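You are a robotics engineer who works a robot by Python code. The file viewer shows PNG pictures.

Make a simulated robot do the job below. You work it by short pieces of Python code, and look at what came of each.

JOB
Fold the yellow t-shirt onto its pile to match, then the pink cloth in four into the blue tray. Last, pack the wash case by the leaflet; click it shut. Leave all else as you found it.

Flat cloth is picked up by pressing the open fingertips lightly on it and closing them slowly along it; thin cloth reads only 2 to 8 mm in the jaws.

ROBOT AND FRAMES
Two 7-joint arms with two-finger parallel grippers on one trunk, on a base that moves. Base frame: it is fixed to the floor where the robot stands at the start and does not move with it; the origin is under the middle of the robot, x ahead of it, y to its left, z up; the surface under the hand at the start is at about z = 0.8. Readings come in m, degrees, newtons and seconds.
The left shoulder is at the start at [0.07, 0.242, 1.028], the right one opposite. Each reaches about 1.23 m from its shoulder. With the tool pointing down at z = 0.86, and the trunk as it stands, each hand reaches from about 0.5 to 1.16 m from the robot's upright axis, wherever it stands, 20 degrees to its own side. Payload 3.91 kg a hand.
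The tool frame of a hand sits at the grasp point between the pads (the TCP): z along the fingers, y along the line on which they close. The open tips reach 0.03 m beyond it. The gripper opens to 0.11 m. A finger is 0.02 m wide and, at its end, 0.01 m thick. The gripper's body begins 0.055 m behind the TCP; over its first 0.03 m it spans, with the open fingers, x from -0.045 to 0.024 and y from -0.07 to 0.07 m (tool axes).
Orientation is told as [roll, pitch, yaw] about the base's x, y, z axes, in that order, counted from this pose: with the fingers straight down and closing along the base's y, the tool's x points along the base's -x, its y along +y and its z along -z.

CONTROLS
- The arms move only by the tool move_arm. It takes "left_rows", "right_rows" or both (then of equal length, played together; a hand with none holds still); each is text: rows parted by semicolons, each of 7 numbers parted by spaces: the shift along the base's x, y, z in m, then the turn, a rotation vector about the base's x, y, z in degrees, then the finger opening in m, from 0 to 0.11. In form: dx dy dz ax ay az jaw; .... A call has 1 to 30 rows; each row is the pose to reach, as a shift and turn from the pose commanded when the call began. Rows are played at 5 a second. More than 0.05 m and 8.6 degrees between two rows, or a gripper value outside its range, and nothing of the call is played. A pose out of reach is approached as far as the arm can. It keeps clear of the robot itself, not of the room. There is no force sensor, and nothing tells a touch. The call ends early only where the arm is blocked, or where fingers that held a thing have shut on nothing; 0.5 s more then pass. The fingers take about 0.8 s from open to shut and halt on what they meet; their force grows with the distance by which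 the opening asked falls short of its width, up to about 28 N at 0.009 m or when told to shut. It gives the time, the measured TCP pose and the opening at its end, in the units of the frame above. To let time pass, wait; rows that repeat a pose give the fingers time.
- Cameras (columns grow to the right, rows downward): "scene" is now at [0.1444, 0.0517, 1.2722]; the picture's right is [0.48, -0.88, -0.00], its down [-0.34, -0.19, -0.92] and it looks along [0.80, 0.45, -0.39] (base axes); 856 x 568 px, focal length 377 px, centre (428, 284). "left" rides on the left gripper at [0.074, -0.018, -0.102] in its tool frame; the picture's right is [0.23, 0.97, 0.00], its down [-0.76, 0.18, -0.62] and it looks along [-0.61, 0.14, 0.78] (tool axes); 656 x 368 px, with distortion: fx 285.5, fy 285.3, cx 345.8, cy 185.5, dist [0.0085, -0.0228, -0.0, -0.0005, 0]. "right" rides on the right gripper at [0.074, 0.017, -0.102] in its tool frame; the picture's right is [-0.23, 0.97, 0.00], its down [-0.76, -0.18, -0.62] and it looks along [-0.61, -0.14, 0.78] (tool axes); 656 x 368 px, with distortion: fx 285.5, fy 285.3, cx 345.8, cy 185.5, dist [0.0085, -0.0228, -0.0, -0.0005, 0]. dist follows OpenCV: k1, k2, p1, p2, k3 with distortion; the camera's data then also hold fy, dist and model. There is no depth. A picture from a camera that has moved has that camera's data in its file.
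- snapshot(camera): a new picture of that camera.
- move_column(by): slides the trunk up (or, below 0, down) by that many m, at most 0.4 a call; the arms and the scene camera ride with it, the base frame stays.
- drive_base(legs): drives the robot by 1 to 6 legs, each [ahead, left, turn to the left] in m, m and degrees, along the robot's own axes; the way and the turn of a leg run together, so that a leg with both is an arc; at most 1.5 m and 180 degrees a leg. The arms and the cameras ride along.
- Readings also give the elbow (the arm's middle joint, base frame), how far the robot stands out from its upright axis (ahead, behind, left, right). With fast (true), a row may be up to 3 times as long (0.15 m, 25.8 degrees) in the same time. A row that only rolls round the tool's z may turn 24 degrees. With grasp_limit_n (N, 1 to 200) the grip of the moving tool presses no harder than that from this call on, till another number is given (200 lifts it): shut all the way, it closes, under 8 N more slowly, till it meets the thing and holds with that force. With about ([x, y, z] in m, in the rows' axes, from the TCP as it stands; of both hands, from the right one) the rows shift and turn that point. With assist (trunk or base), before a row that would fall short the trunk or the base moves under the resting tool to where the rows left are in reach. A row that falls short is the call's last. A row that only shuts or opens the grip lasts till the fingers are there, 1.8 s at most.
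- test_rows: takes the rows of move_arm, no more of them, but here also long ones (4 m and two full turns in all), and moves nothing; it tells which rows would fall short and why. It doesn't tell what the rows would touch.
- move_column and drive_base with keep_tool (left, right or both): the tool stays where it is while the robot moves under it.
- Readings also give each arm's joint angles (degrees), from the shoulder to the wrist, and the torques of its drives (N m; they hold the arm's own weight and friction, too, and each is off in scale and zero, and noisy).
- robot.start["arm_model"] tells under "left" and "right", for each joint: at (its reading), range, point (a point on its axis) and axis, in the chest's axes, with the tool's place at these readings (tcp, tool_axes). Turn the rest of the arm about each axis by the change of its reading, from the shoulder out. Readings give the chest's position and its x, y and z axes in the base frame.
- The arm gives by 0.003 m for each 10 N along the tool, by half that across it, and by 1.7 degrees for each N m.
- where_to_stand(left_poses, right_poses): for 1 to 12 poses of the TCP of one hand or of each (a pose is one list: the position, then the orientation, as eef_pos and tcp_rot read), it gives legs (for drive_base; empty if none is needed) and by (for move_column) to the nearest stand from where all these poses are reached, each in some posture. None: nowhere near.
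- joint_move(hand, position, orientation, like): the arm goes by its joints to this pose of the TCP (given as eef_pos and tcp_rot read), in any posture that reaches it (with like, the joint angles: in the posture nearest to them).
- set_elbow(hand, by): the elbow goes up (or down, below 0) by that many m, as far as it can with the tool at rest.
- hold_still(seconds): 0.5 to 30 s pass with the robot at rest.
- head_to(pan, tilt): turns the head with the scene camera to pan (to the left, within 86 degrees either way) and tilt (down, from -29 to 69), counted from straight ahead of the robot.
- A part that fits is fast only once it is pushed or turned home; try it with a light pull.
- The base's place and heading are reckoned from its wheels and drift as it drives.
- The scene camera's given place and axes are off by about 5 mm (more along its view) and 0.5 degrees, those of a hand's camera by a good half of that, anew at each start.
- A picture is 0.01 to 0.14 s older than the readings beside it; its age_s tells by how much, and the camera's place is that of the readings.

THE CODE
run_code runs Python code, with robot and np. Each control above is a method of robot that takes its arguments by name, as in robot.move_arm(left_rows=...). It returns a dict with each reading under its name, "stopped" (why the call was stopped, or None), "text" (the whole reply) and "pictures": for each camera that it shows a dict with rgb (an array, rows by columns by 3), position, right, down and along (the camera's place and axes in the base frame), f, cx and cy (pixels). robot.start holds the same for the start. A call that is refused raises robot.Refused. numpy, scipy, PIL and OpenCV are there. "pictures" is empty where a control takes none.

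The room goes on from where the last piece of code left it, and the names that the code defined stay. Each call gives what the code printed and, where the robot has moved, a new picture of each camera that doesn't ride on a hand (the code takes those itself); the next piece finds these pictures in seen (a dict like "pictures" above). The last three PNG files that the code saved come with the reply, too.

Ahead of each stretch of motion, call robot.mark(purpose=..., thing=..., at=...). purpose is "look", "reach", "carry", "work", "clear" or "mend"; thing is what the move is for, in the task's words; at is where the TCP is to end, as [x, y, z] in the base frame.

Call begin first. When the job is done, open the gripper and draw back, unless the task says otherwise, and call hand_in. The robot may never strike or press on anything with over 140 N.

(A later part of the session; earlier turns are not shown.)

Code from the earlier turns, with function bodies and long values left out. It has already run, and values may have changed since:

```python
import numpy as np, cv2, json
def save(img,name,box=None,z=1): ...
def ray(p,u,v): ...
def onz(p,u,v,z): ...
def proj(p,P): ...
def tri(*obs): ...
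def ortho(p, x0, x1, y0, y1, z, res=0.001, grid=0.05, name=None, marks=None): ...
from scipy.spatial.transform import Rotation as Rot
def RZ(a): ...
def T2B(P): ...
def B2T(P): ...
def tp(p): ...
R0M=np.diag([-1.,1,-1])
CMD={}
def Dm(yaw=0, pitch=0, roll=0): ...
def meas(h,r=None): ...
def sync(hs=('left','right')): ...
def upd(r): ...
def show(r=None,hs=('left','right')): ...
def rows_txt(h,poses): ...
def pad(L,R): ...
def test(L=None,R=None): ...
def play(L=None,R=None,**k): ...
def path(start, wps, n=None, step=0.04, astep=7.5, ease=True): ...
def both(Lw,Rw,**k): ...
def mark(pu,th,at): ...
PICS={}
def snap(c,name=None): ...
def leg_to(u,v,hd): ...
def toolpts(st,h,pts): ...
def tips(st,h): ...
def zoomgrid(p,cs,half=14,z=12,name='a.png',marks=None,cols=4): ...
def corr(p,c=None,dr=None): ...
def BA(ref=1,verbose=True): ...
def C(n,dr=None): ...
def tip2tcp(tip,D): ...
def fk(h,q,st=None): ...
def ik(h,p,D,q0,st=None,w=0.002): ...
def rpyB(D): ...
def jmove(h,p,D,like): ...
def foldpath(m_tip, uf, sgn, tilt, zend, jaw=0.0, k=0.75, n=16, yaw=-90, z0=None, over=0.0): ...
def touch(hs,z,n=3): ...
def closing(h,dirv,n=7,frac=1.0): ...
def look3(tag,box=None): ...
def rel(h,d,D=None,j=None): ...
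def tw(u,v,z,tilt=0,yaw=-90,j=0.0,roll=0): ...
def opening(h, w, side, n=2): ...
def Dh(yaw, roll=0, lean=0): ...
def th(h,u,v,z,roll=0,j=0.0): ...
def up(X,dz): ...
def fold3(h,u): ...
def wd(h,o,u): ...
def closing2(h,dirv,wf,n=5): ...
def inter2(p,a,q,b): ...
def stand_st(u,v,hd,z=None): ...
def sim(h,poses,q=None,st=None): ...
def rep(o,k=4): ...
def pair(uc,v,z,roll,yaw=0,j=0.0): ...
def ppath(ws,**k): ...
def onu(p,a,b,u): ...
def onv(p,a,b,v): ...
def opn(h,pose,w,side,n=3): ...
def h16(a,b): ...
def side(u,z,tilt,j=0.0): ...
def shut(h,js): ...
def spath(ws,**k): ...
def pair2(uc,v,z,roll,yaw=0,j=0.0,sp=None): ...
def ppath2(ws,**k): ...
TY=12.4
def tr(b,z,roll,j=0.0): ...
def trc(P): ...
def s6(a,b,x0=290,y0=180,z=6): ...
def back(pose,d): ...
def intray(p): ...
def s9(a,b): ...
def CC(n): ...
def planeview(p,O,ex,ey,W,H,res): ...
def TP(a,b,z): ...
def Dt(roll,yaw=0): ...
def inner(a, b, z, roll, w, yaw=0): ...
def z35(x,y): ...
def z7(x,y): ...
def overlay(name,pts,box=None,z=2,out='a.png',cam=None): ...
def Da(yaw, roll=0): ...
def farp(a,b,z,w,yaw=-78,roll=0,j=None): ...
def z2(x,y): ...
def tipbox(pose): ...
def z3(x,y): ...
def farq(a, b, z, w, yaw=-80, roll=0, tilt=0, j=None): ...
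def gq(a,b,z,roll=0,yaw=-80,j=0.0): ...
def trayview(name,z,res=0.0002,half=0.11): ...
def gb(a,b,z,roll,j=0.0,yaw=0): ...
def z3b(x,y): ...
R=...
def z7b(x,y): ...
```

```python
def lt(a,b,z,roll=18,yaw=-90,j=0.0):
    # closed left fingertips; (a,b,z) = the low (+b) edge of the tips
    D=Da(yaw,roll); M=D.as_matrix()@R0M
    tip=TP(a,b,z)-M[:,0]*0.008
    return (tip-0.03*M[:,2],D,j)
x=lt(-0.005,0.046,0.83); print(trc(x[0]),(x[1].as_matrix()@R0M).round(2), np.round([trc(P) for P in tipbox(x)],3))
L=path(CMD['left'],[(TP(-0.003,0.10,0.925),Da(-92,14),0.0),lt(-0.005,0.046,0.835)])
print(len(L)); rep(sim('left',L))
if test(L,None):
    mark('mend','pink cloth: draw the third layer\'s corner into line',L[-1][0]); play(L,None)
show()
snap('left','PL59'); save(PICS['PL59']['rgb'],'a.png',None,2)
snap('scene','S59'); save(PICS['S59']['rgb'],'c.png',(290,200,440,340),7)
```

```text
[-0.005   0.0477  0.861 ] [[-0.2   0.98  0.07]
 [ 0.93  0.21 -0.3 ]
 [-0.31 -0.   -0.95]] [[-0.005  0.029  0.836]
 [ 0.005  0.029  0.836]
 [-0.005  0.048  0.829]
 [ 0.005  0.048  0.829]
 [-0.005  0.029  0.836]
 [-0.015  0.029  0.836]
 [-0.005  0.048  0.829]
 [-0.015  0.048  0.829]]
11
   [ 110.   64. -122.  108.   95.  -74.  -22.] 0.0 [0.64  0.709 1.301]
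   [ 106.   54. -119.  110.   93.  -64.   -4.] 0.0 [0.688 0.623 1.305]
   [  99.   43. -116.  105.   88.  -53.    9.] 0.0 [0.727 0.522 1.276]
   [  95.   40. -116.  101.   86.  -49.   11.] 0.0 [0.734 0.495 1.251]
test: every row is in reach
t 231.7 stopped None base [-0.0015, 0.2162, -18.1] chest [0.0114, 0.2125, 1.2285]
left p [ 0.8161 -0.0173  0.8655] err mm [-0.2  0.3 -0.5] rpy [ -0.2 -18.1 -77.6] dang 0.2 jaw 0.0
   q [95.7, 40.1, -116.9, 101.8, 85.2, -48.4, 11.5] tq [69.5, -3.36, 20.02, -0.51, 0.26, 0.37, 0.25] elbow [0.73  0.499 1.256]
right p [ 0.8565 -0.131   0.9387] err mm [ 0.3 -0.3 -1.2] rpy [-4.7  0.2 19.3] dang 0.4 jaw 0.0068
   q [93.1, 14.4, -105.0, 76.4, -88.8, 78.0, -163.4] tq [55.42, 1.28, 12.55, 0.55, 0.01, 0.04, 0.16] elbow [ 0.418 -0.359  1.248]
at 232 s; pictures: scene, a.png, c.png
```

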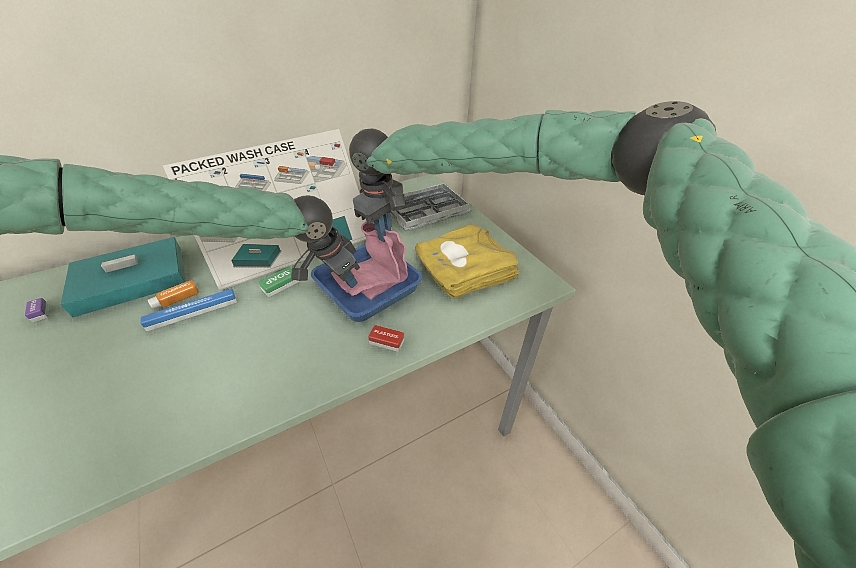

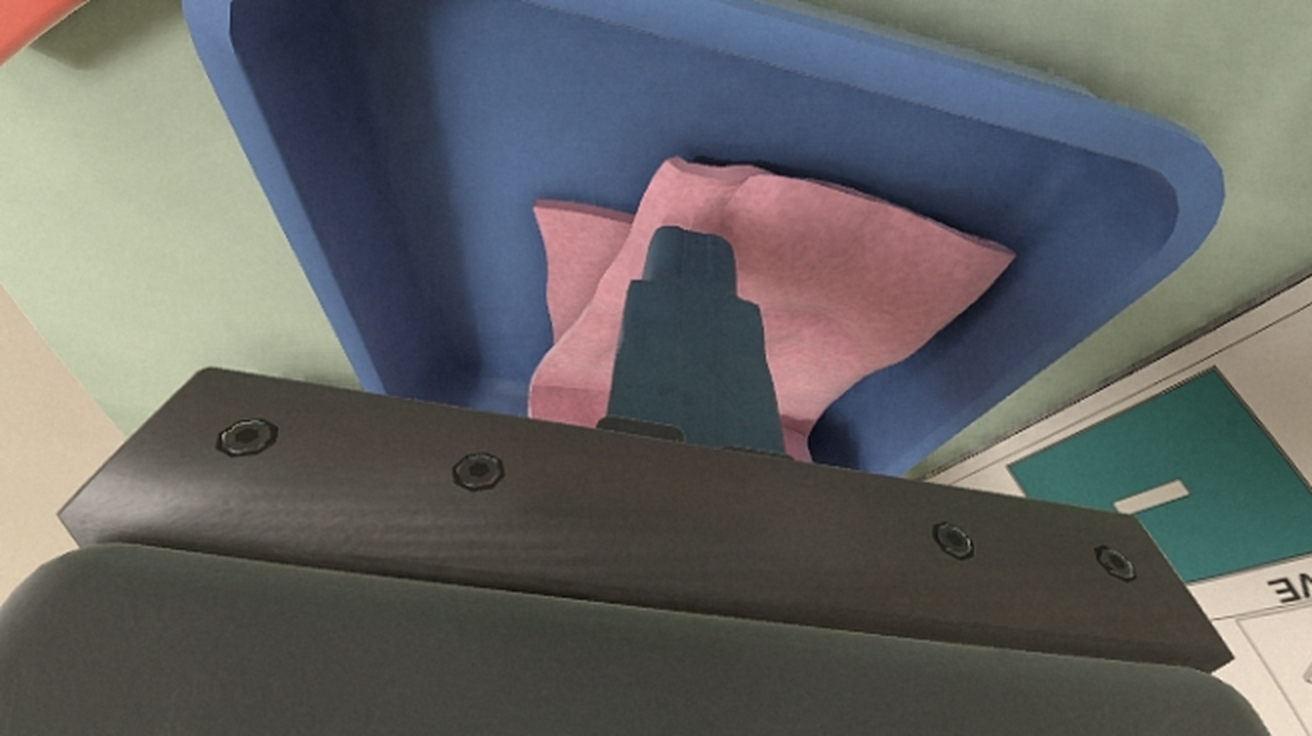

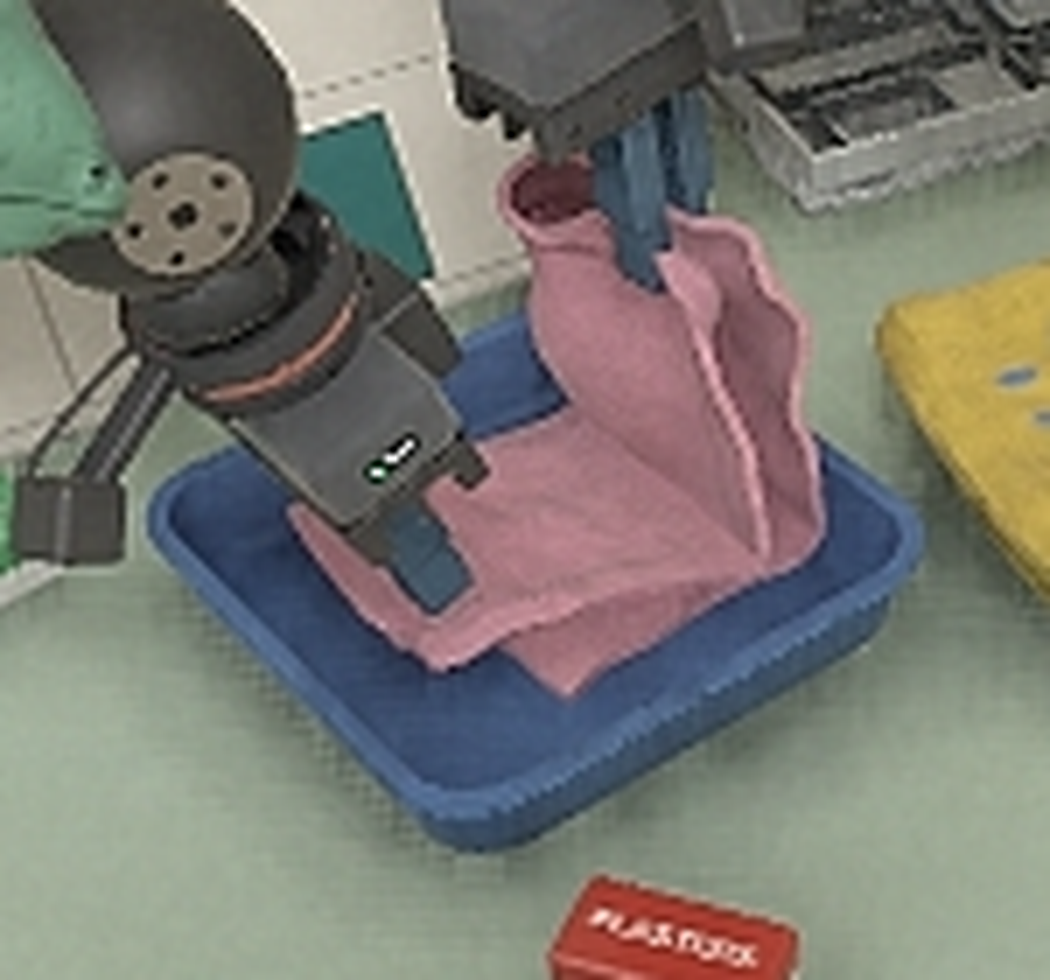

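```python
for nm,a,b in [('3rd near',(1155,82),(672,158)),('far',(1040,470),(1013,256))]:
    X=tri((C('PR58'),*z3b(*a)),(C('PL59'),*z2(*b))); print(nm,trc(X[0]),X[1])
print('bottom near',trc(onz(C('PL59'),*z2(535,204),0.807)))
overlay('PL59',[TP(-0.003,0.046,0.808),TP(-0.013,0.046,0.808),TP(0.007,0.046,0.808),TP(-0.04,0.028,0.808)],(240,50,530,230),4.3,'a.png')
```

```text
3rd near [-0.0148  0.0517  0.8123] [0.0007, 0.0007]
far [0.0886 0.047  0.8141] [0.0, 0.0]
bottom near [-0.0508  0.0209  0.807 ]
at 232 s; pictures: a.png
```

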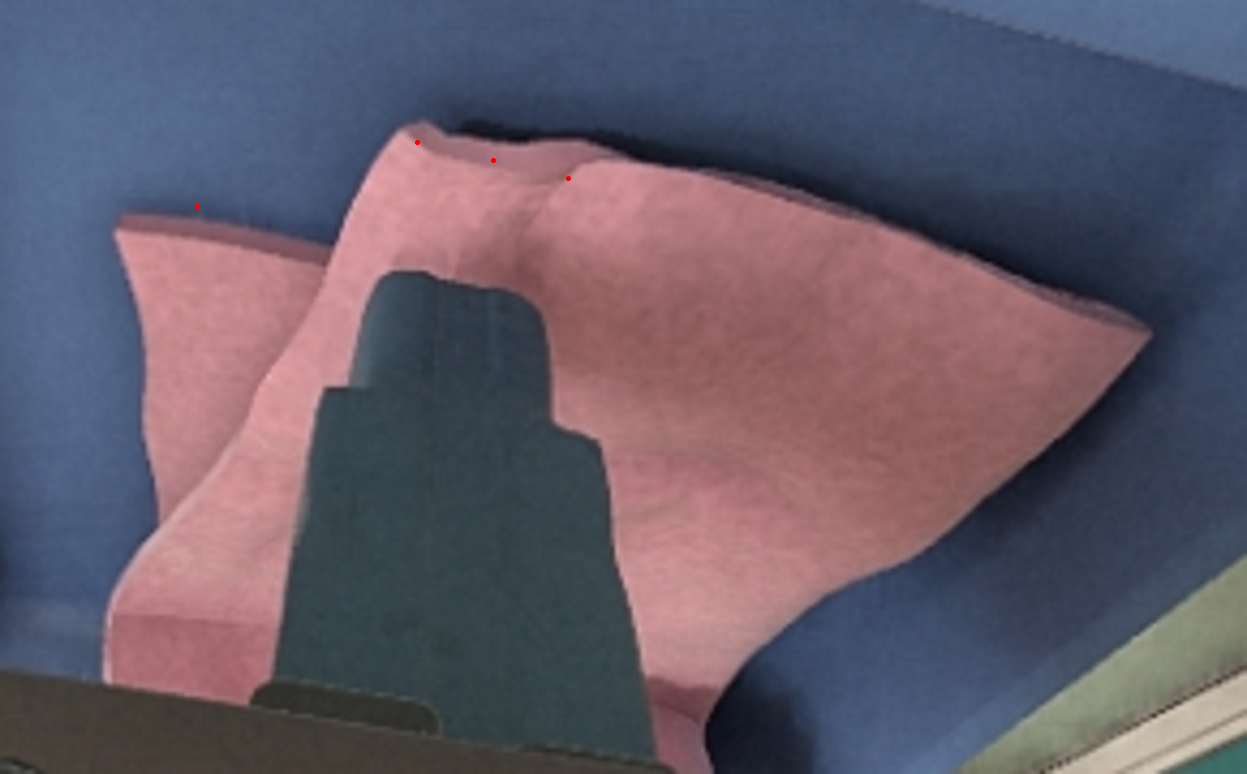

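```python
L=path(CMD['left'],[lt(-0.003,0.044,0.815),lt(-0.003,0.044,0.8068)],n=4)
if test(L,None): play(L,None)
show(hs=('left',))
snap('left','PL60'); save(PICS['PL60']['rgb'],'a.png',(200,30,580,240),3.3)
```

```text
test: every row is in reach
t 232.8 stopped None base [-0.0015, 0.2162, -18.1] chest [0.0109, 0.2128, 1.2287]
left p [ 0.8181 -0.0187  0.8388] err mm [-0.5  0.4  1. ] rpy [ -0.1 -18.1 -77.6] dang 0.1 jaw 0.0
   q [93.5, 39.4, -116.9, 100.2, 83.8, -47.2, 11.5] tq [64.59, -3.11, 17.22, 0.12, 0.42, -0.09, -0.09] elbow [0.731 0.493 1.239]
at 233 s; pictures: scene, a.png
```

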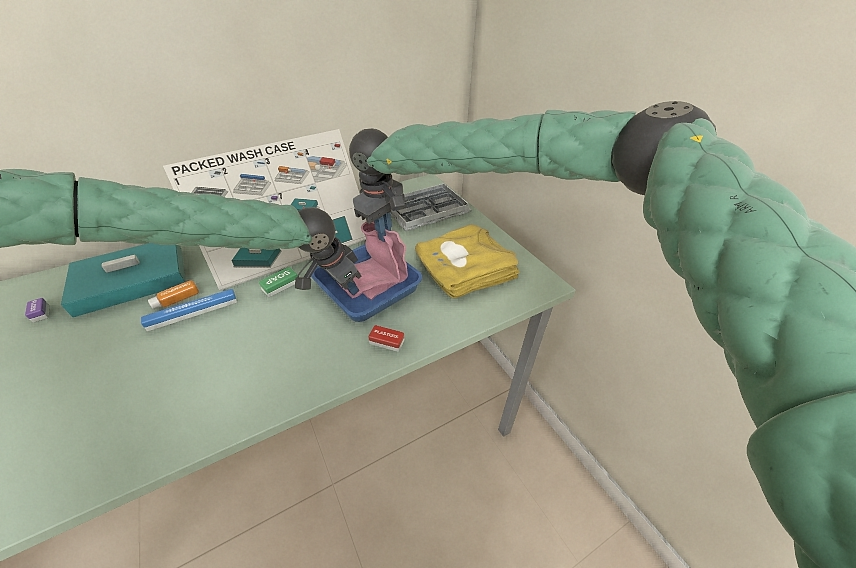

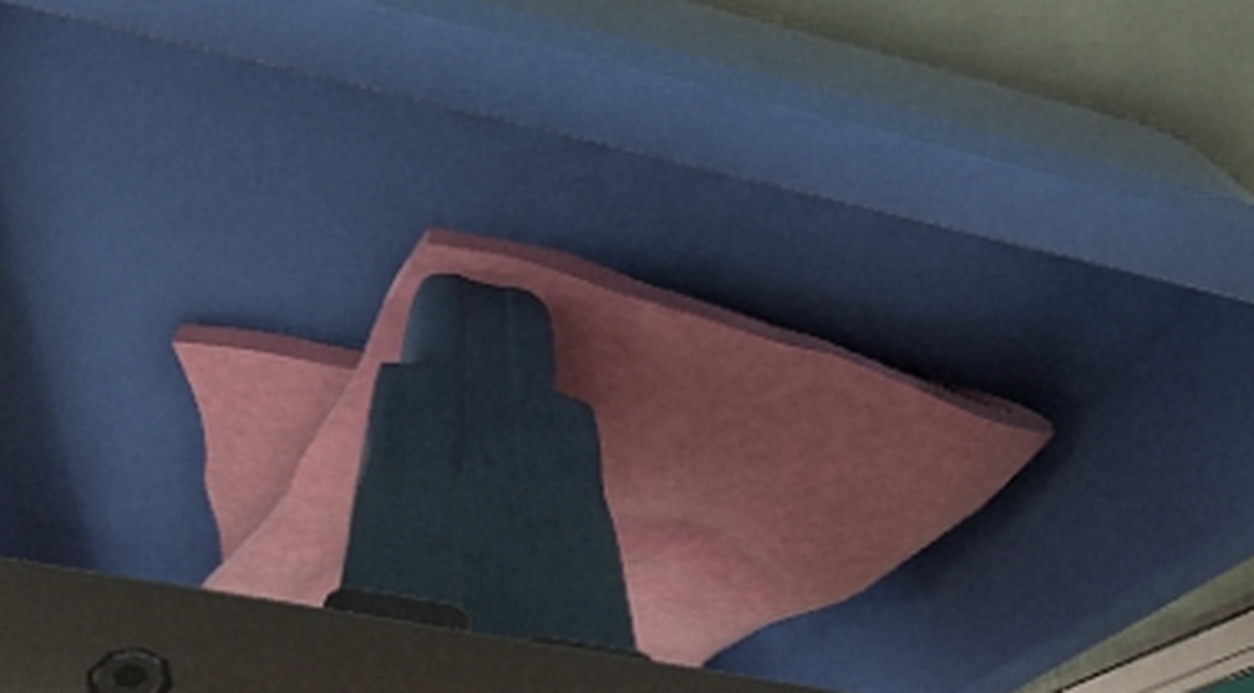

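```python
L=path(CMD['left'],[lt(-0.022,0.039,0.8070),lt(-0.035,0.032,0.8070)],n=7)
if test(L,None): play(L,None)
show(hs=('left',))
snap('left','PL61'); save(PICS['PL61']['rgb'],'a.png',(200,30,580,240),3.3)
snap('scene','S61'); save(PICS['S61']['rgb'],'c.png',(290,200,440,340),7)
snap('right','PR61'); save(PICS['PR61']['rgb'],'b.png',None,2)
```

```text
test: every row is in reach
t 234.4 stopped None base [-0.0015, 0.2162, -18.1] chest [0.0109, 0.2126, 1.2277]
left p [ 0.7905 -0.0375  0.8389] err mm [0.5 0.2 0.9] rpy [ -0.  -18.1 -77.6] dang 0.1 jaw 0.0
   q [94.0, 37.6, -117.5, 102.2, 81.5, -47.1, 16.3] tq [65.24, -3.01, 18.92, 0.11, 0.75, 0.45, -0.05] elbow [0.733 0.475 1.243]
at 234 s; pictures: scene, a.png, c.png, b.png
```

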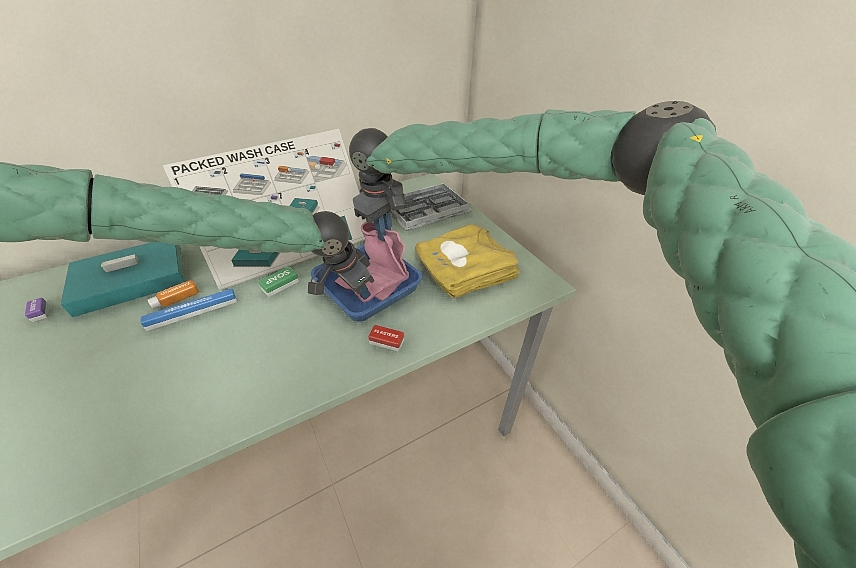

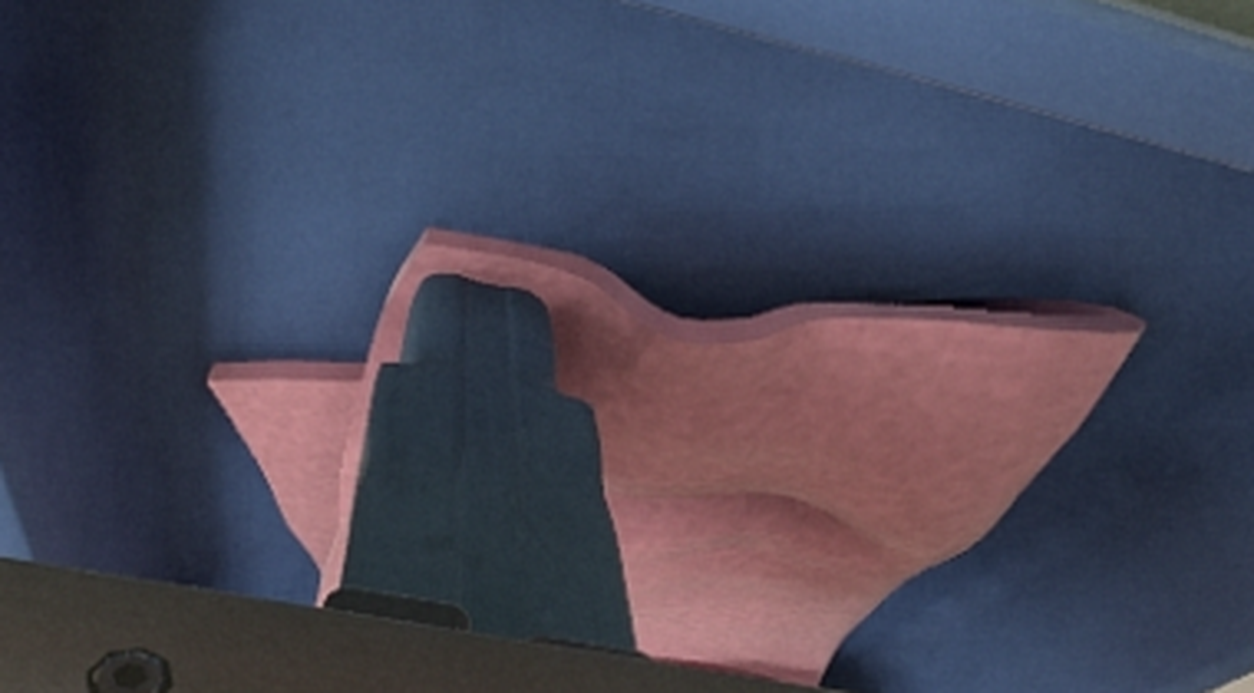

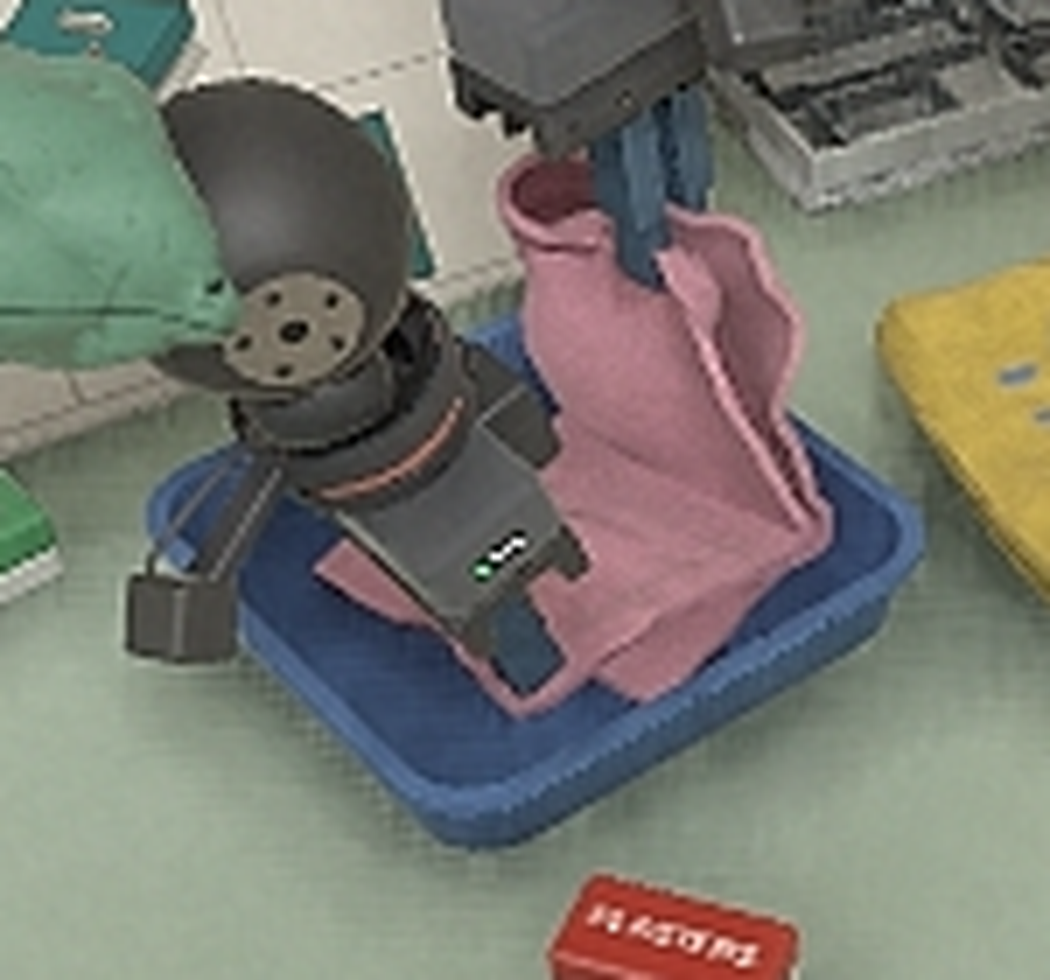

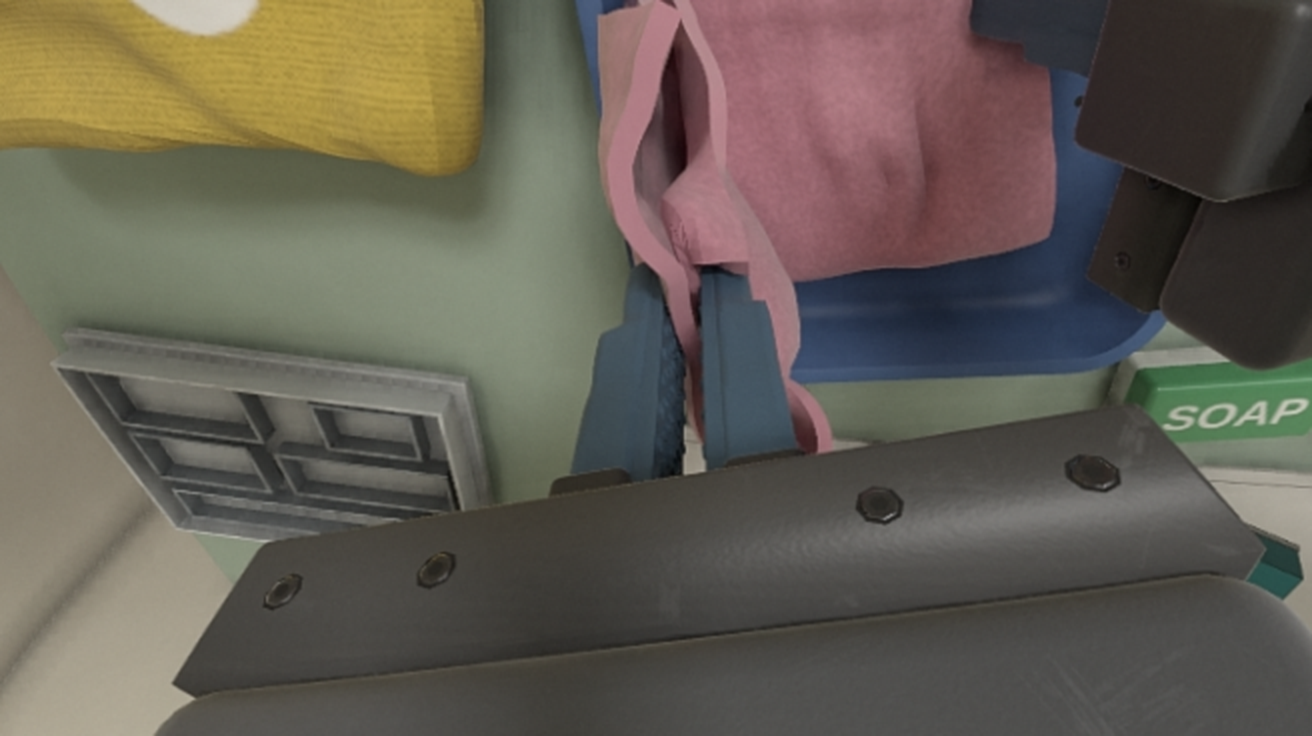

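```python
def z33(x,y): return (200+(x+0.5)/3.3-0.5,30+(y+0.5)/3.3-0.5)
for nm,a,z in [('3rd near',(428,233),0.806),('bottom near',(210,372),0.806),('bottom edge',(360,370),0.806),('bottom side',(322,575),0.807),('3rd side',(372,350),0.81),('3rd side2',(345,480),0.811),('far',(1143,322),0.812),('3rd edge',(600,265),0.807),('3rd edge',(700,325),0.812)]:
    print(nm,trc(onz(C('PL61'),*z33(*a),z)).round(4))
trayview('PL61',0.807,0.00025).save('a.png'); trayview('S61',0.808,0.00025).save('b.png')
```

```text
3rd near [-0.0452  0.0397  0.806 ]
bottom near [-7.68e-02 -3.00e-04  8.06e-01]
bottom edge [-0.0514  0.0079  0.806 ]
bottom side [-0.0522 -0.0635  0.807 ]
3rd side [-0.0501  0.0177  0.81  ]
3rd side2 [-0.0507 -0.0181  0.811 ]
far [0.0553 0.057  0.812 ]
3rd edge [-0.0199  0.0417  0.807 ]
3rd edge [-0.0036  0.039   0.812 ]
at 234 s; pictures: a.png, b.png
```

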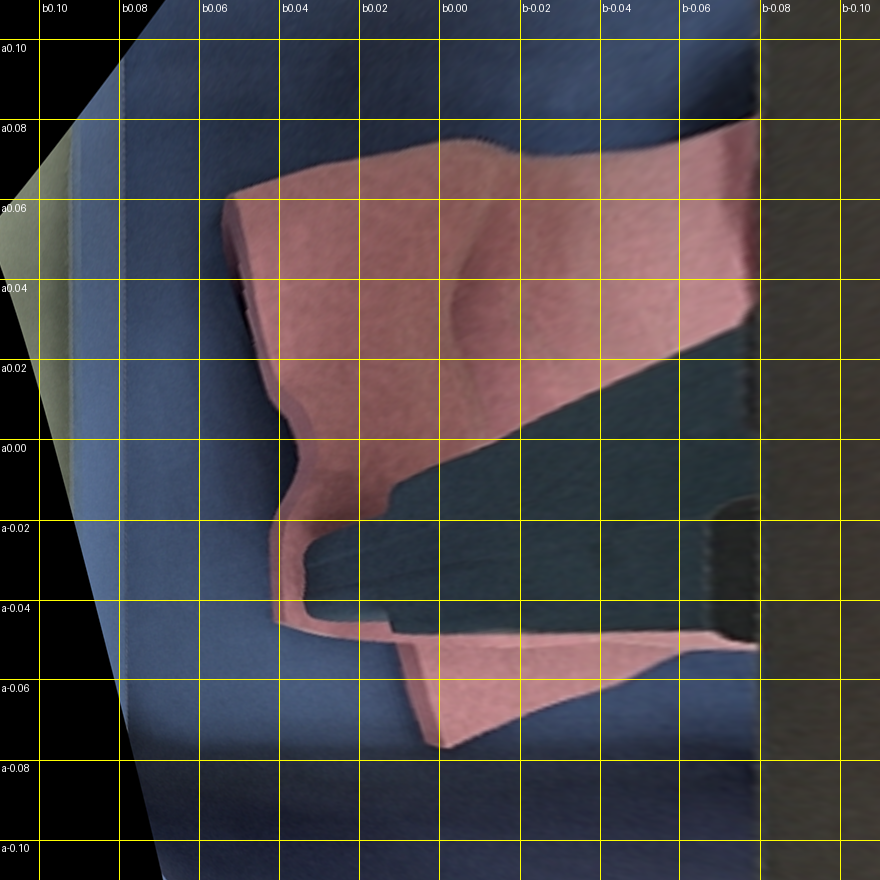

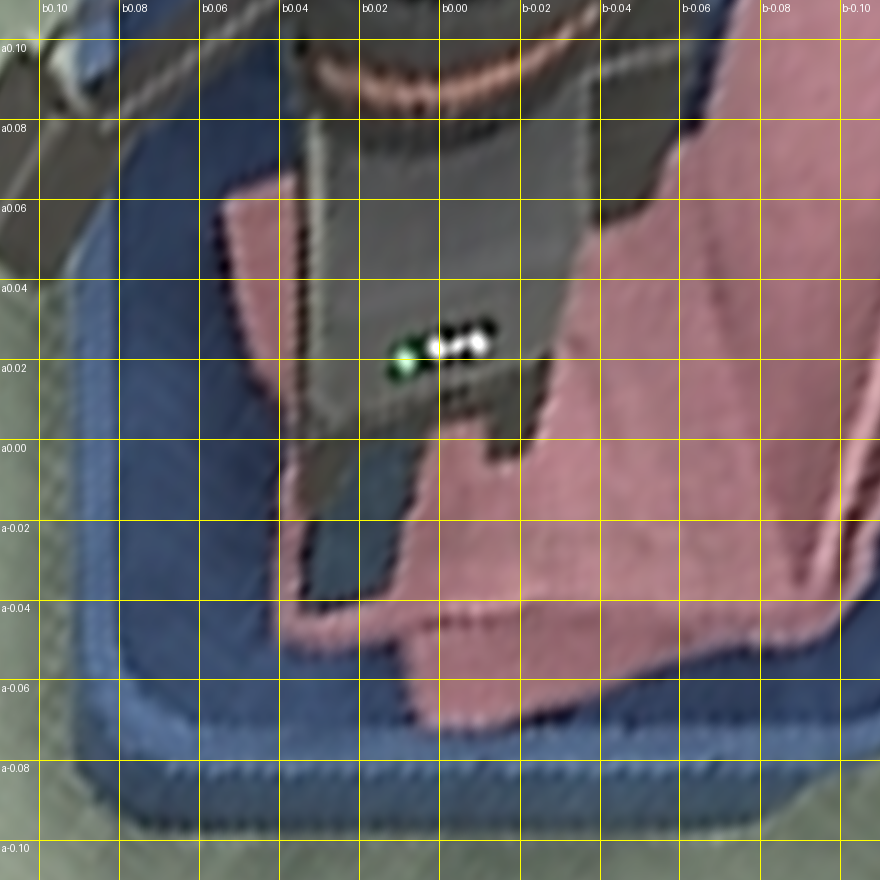

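```python
def two(f1,f2,z,lean=22):
    f1=np.array(f1,float); f2=np.array(f2,float); d=f1-f2; ang=np.degrees(np.arctan2(d[1],d[0])); w=np.linalg.norm(d)-0.01
    D=Rot.from_euler('z',TY+ang-90,degrees=True)*Rot.from_euler('y',-lean,degrees=True); M=D.as_matrix()@R0M
    c=(f1+f2)/2; tip=TP(c[0],c[1],z)-M[:,0]*0.008
    return (tip-0.03*M[:,2],D,max(w,0.0))
F1,F2=(-0.037,0.031),(-0.066,-0.005)
x=two(F1,F2,0.807); print(trc(x[0]),x[2],np.round([trc(P) for P in tipbox(x)],3))
M=x[1].as_matrix()@R0M
for nm,q in [('body',(-0.048,-0.07,-0.055)),('body',(-0.048,0.07,-0.055)),('body',(-0.048,0.07,-0.11)),('cam',(0.1,-0.018,-0.1)),('wrist',(0,0,-0.25))]: print(nm,trc(x[0]+M@np.array(q)).round(3))
p,D,_=CMD['right']; M=D.as_matrix()@R0M
for nm,q in [('Rbody',(0.024,0.07,-0.055)),('Rcam',(0.09,0.03,-0.1)),('wrist',(0,0,-0.25))]: print(nm,trc(p+M@np.array(q)).round(3))
up=lt(-0.035,0.032,0.818); 
L=path(CMD['left'],[up,two((-0.039,0.030),(-0.064,-0.002),0.826),two(F1,F2,0.816),two(F1,F2,0.8068)],n=11)
rep(sim('left',L))
if test(L,None): play(L,None)
show(hs=('left',))
snap('left','PL62'); save(PICS['PL62']['rgb'],'a.png',(200,30,580,240),3.3)
```

```text
[-0.0545  0.0154  0.8378] 0.036227697325304876 [[-0.027  0.017  0.814]
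 [-0.021  0.024  0.814]
 [-0.042  0.028  0.806]
 [-0.035  0.036  0.806]
 [-0.05  -0.012  0.814]
 [-0.056 -0.019  0.814]
 [-0.064  0.     0.806]
 [-0.071 -0.008  0.806]]
body [-0.08  -0.054  0.907]
body [0.008 0.055 0.907]
body [-0.008  0.068  0.958]
cam [-0.167  0.083  0.893]
wrist [-0.127  0.074  1.07 ]
Rbody [-0.023 -0.     0.989]
Rcam [-0.084 -0.044  1.037]
wrist [ 0.007 -0.05   1.189]
   [  95.   38. -117.  103.   82.  -48.   17.] 0.0 [0.737 0.473 1.247]
   [  94.   37. -116.  105.   70.  -52.   49.] 0.0 [0.738 0.464 1.245]
   [  93.   34. -114.  106.   62.  -62.   80.] 0.0 [0.741 0.437 1.234]
   [  91.   33. -114.  105.   60.  -62.   83.] 0.0 [0.742 0.429 1.221]
test: every row is in reach
t 237.1 stopped None base [-0.0015, 0.2162, -18.1] chest [0.011, 0.2122, 1.2312]
left p [ 0.7748 -0.0594  0.8387] err mm [-0.1  0.3  1.1] rpy [ -0.  -21.7 -26.3] dang 0.3 jaw 0.0365
   q [91.4, 33.0, -115.0, 105.3, 60.0, -61.8, 83.8] tq [64.33, -1.13, 18.77, 1.08, 0.26, 0.14, 0.02] elbow [0.738 0.431 1.228]
at 237 s; pictures: scene, a.png
```

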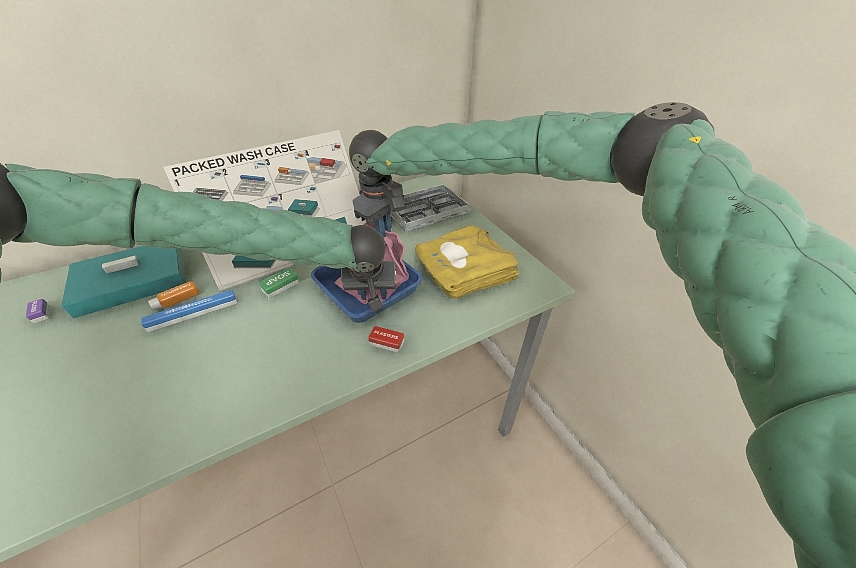

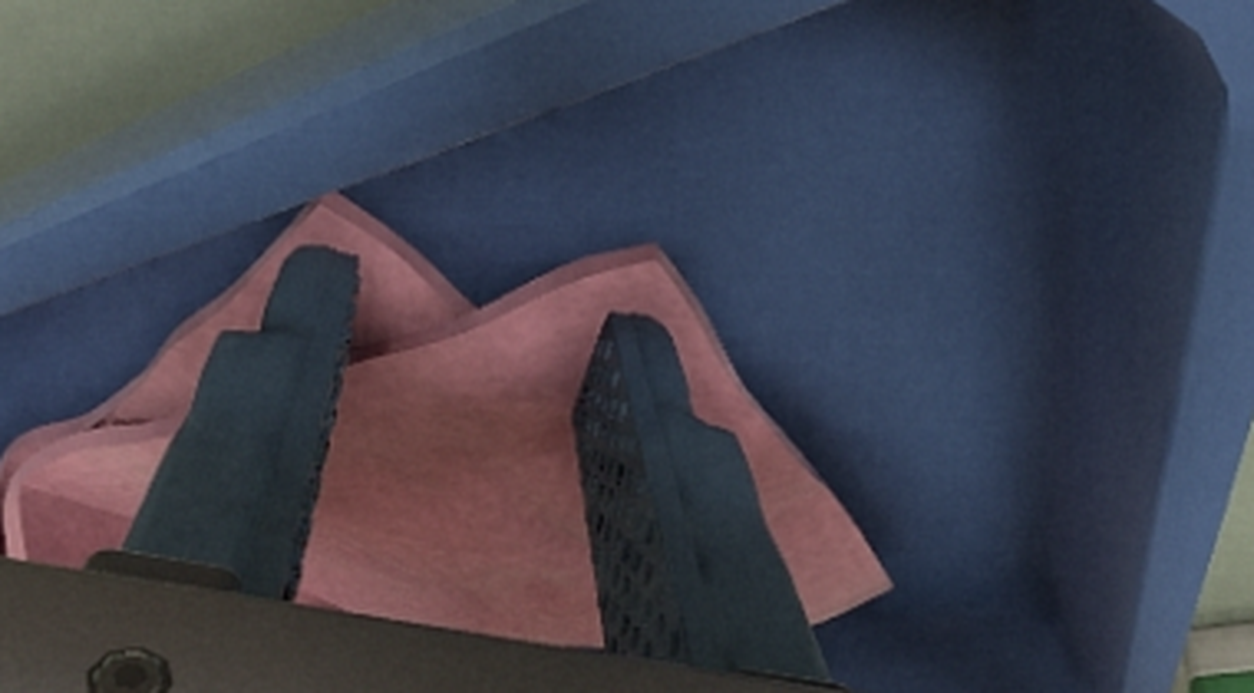

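```python
L=[two((-0.038,0.032),(-0.065,0.001),0.8066),two((-0.040,0.033),(-0.063,0.007),0.8066),two((-0.041,0.035),(-0.061,0.013),0.8066)]
print([round(x[2],4) for x in L])
if test(L,None): play(L,None)
show(hs=('left',))
snap('left','PL63'); save(PICS['PL63']['rgb'],'a.png',(200,30,580,240),3.3)
```

```text
[np.float64(0.0311), np.float64(0.0247), np.float64(0.0197)]
test: every row is in reach
t 238.1 stopped None base [-0.0015, 0.2162, -18.1] chest [0.0105, 0.2123, 1.2261]
left p [ 0.7732 -0.0486  0.8387] err mm [ 0.  -0.   1.3] rpy [ -0.2 -22.1 -29.8] dang 0.2 jaw 0.0194
   q [92.7, 34.4, -116.3, 106.9, 60.0, -59.7, 80.8] tq [63.57, 0.29, 17.0, 0.59, 0.77, -0.25, -0.16] elbow [0.737 0.445 1.232]
at 238 s; pictures: scene, a.png
```

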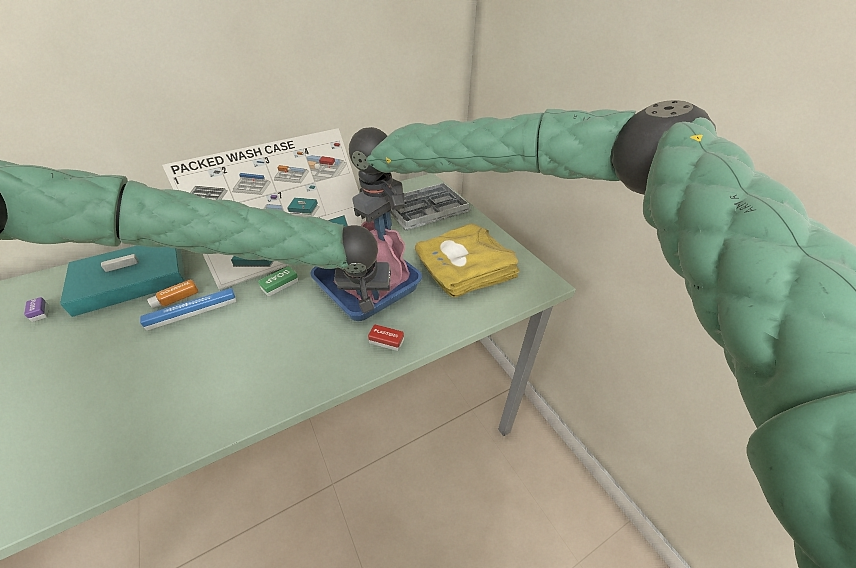

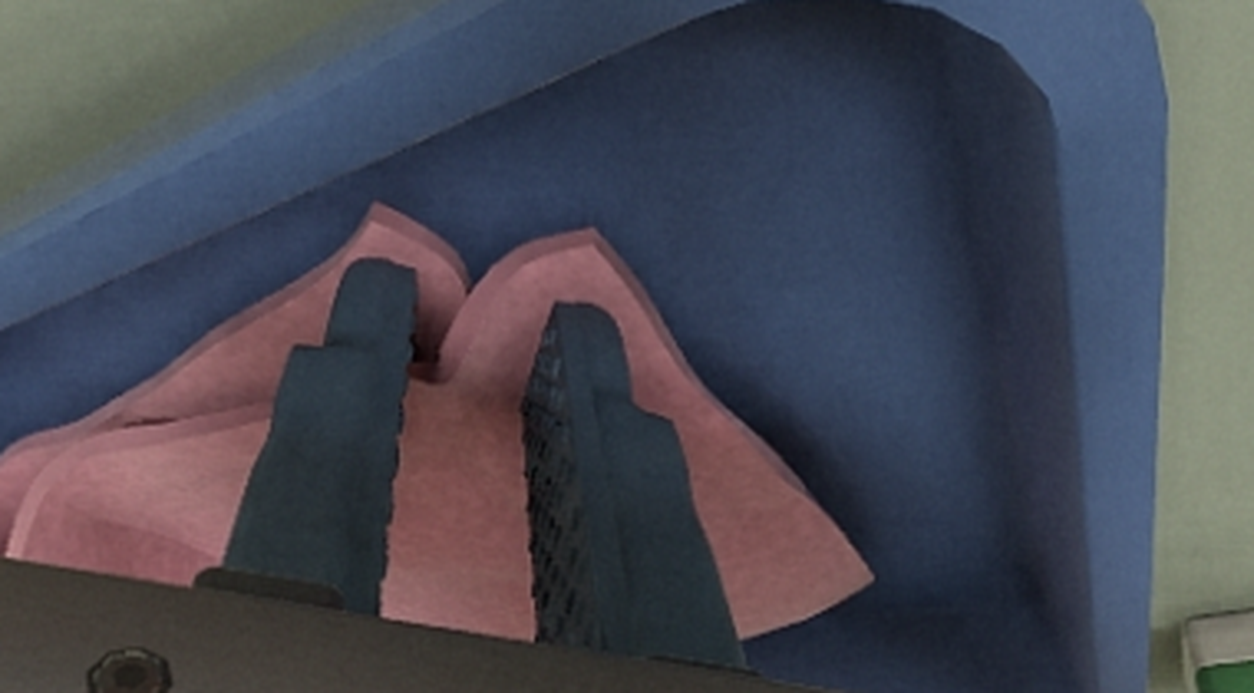

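```python
L=[two((-0.040,0.039),(-0.058,0.019),0.8066),two((-0.039,0.043),(-0.055,0.025),0.8066),two((-0.038,0.047),(-0.052,0.031),0.8066),two((-0.037,0.050),(-0.051,0.034),0.8066)]
print([round(x[2],4) for x in L])
L[2]=(L[2][0],L[2][1],0.0115); L[3]=(L[3][0],L[3][1],0.0115)
L=[L[0],L[1],(L[2][0],L[2][1],L[1][2]),(L[3][0],L[3][1],L[1][2])]
if test(L,None): play(L,None)
show(hs=('left',))
snap('left','PL64'); save(PICS['PL64']['rgb'],'a.png',(200,30,580,240),3.3)
snap('scene','S64'); save(PICS['S64']['rgb'],'c.png',(290,200,440,340),7)
snap('right','PR64'); save(PICS['PR64']['rgb'],'b.png',None,2)
```

```text
[np.float64(0.0169), np.float64(0.0141), np.float64(0.0113), np.float64(0.0113)]
test: every row is in reach
t 239.4 stopped None base [-0.0015, 0.2162, -18.1] chest [0.0106, 0.2124, 1.2261]
left p [ 0.7761 -0.0303  0.8387] err mm [ 0.  -0.7  1.3] rpy [ -0.4 -21.8 -28.6] dang 0.4 jaw 0.0133
   q [92.6, 36.3, -116.2, 108.0, 59.7, -59.9, 81.1] tq [62.04, 0.04, 17.4, -0.04, 0.24, -0.44, 0.12] elbow [0.736 0.463 1.231]
at 240 s; pictures: scene, a.png, c.png, b.png
```

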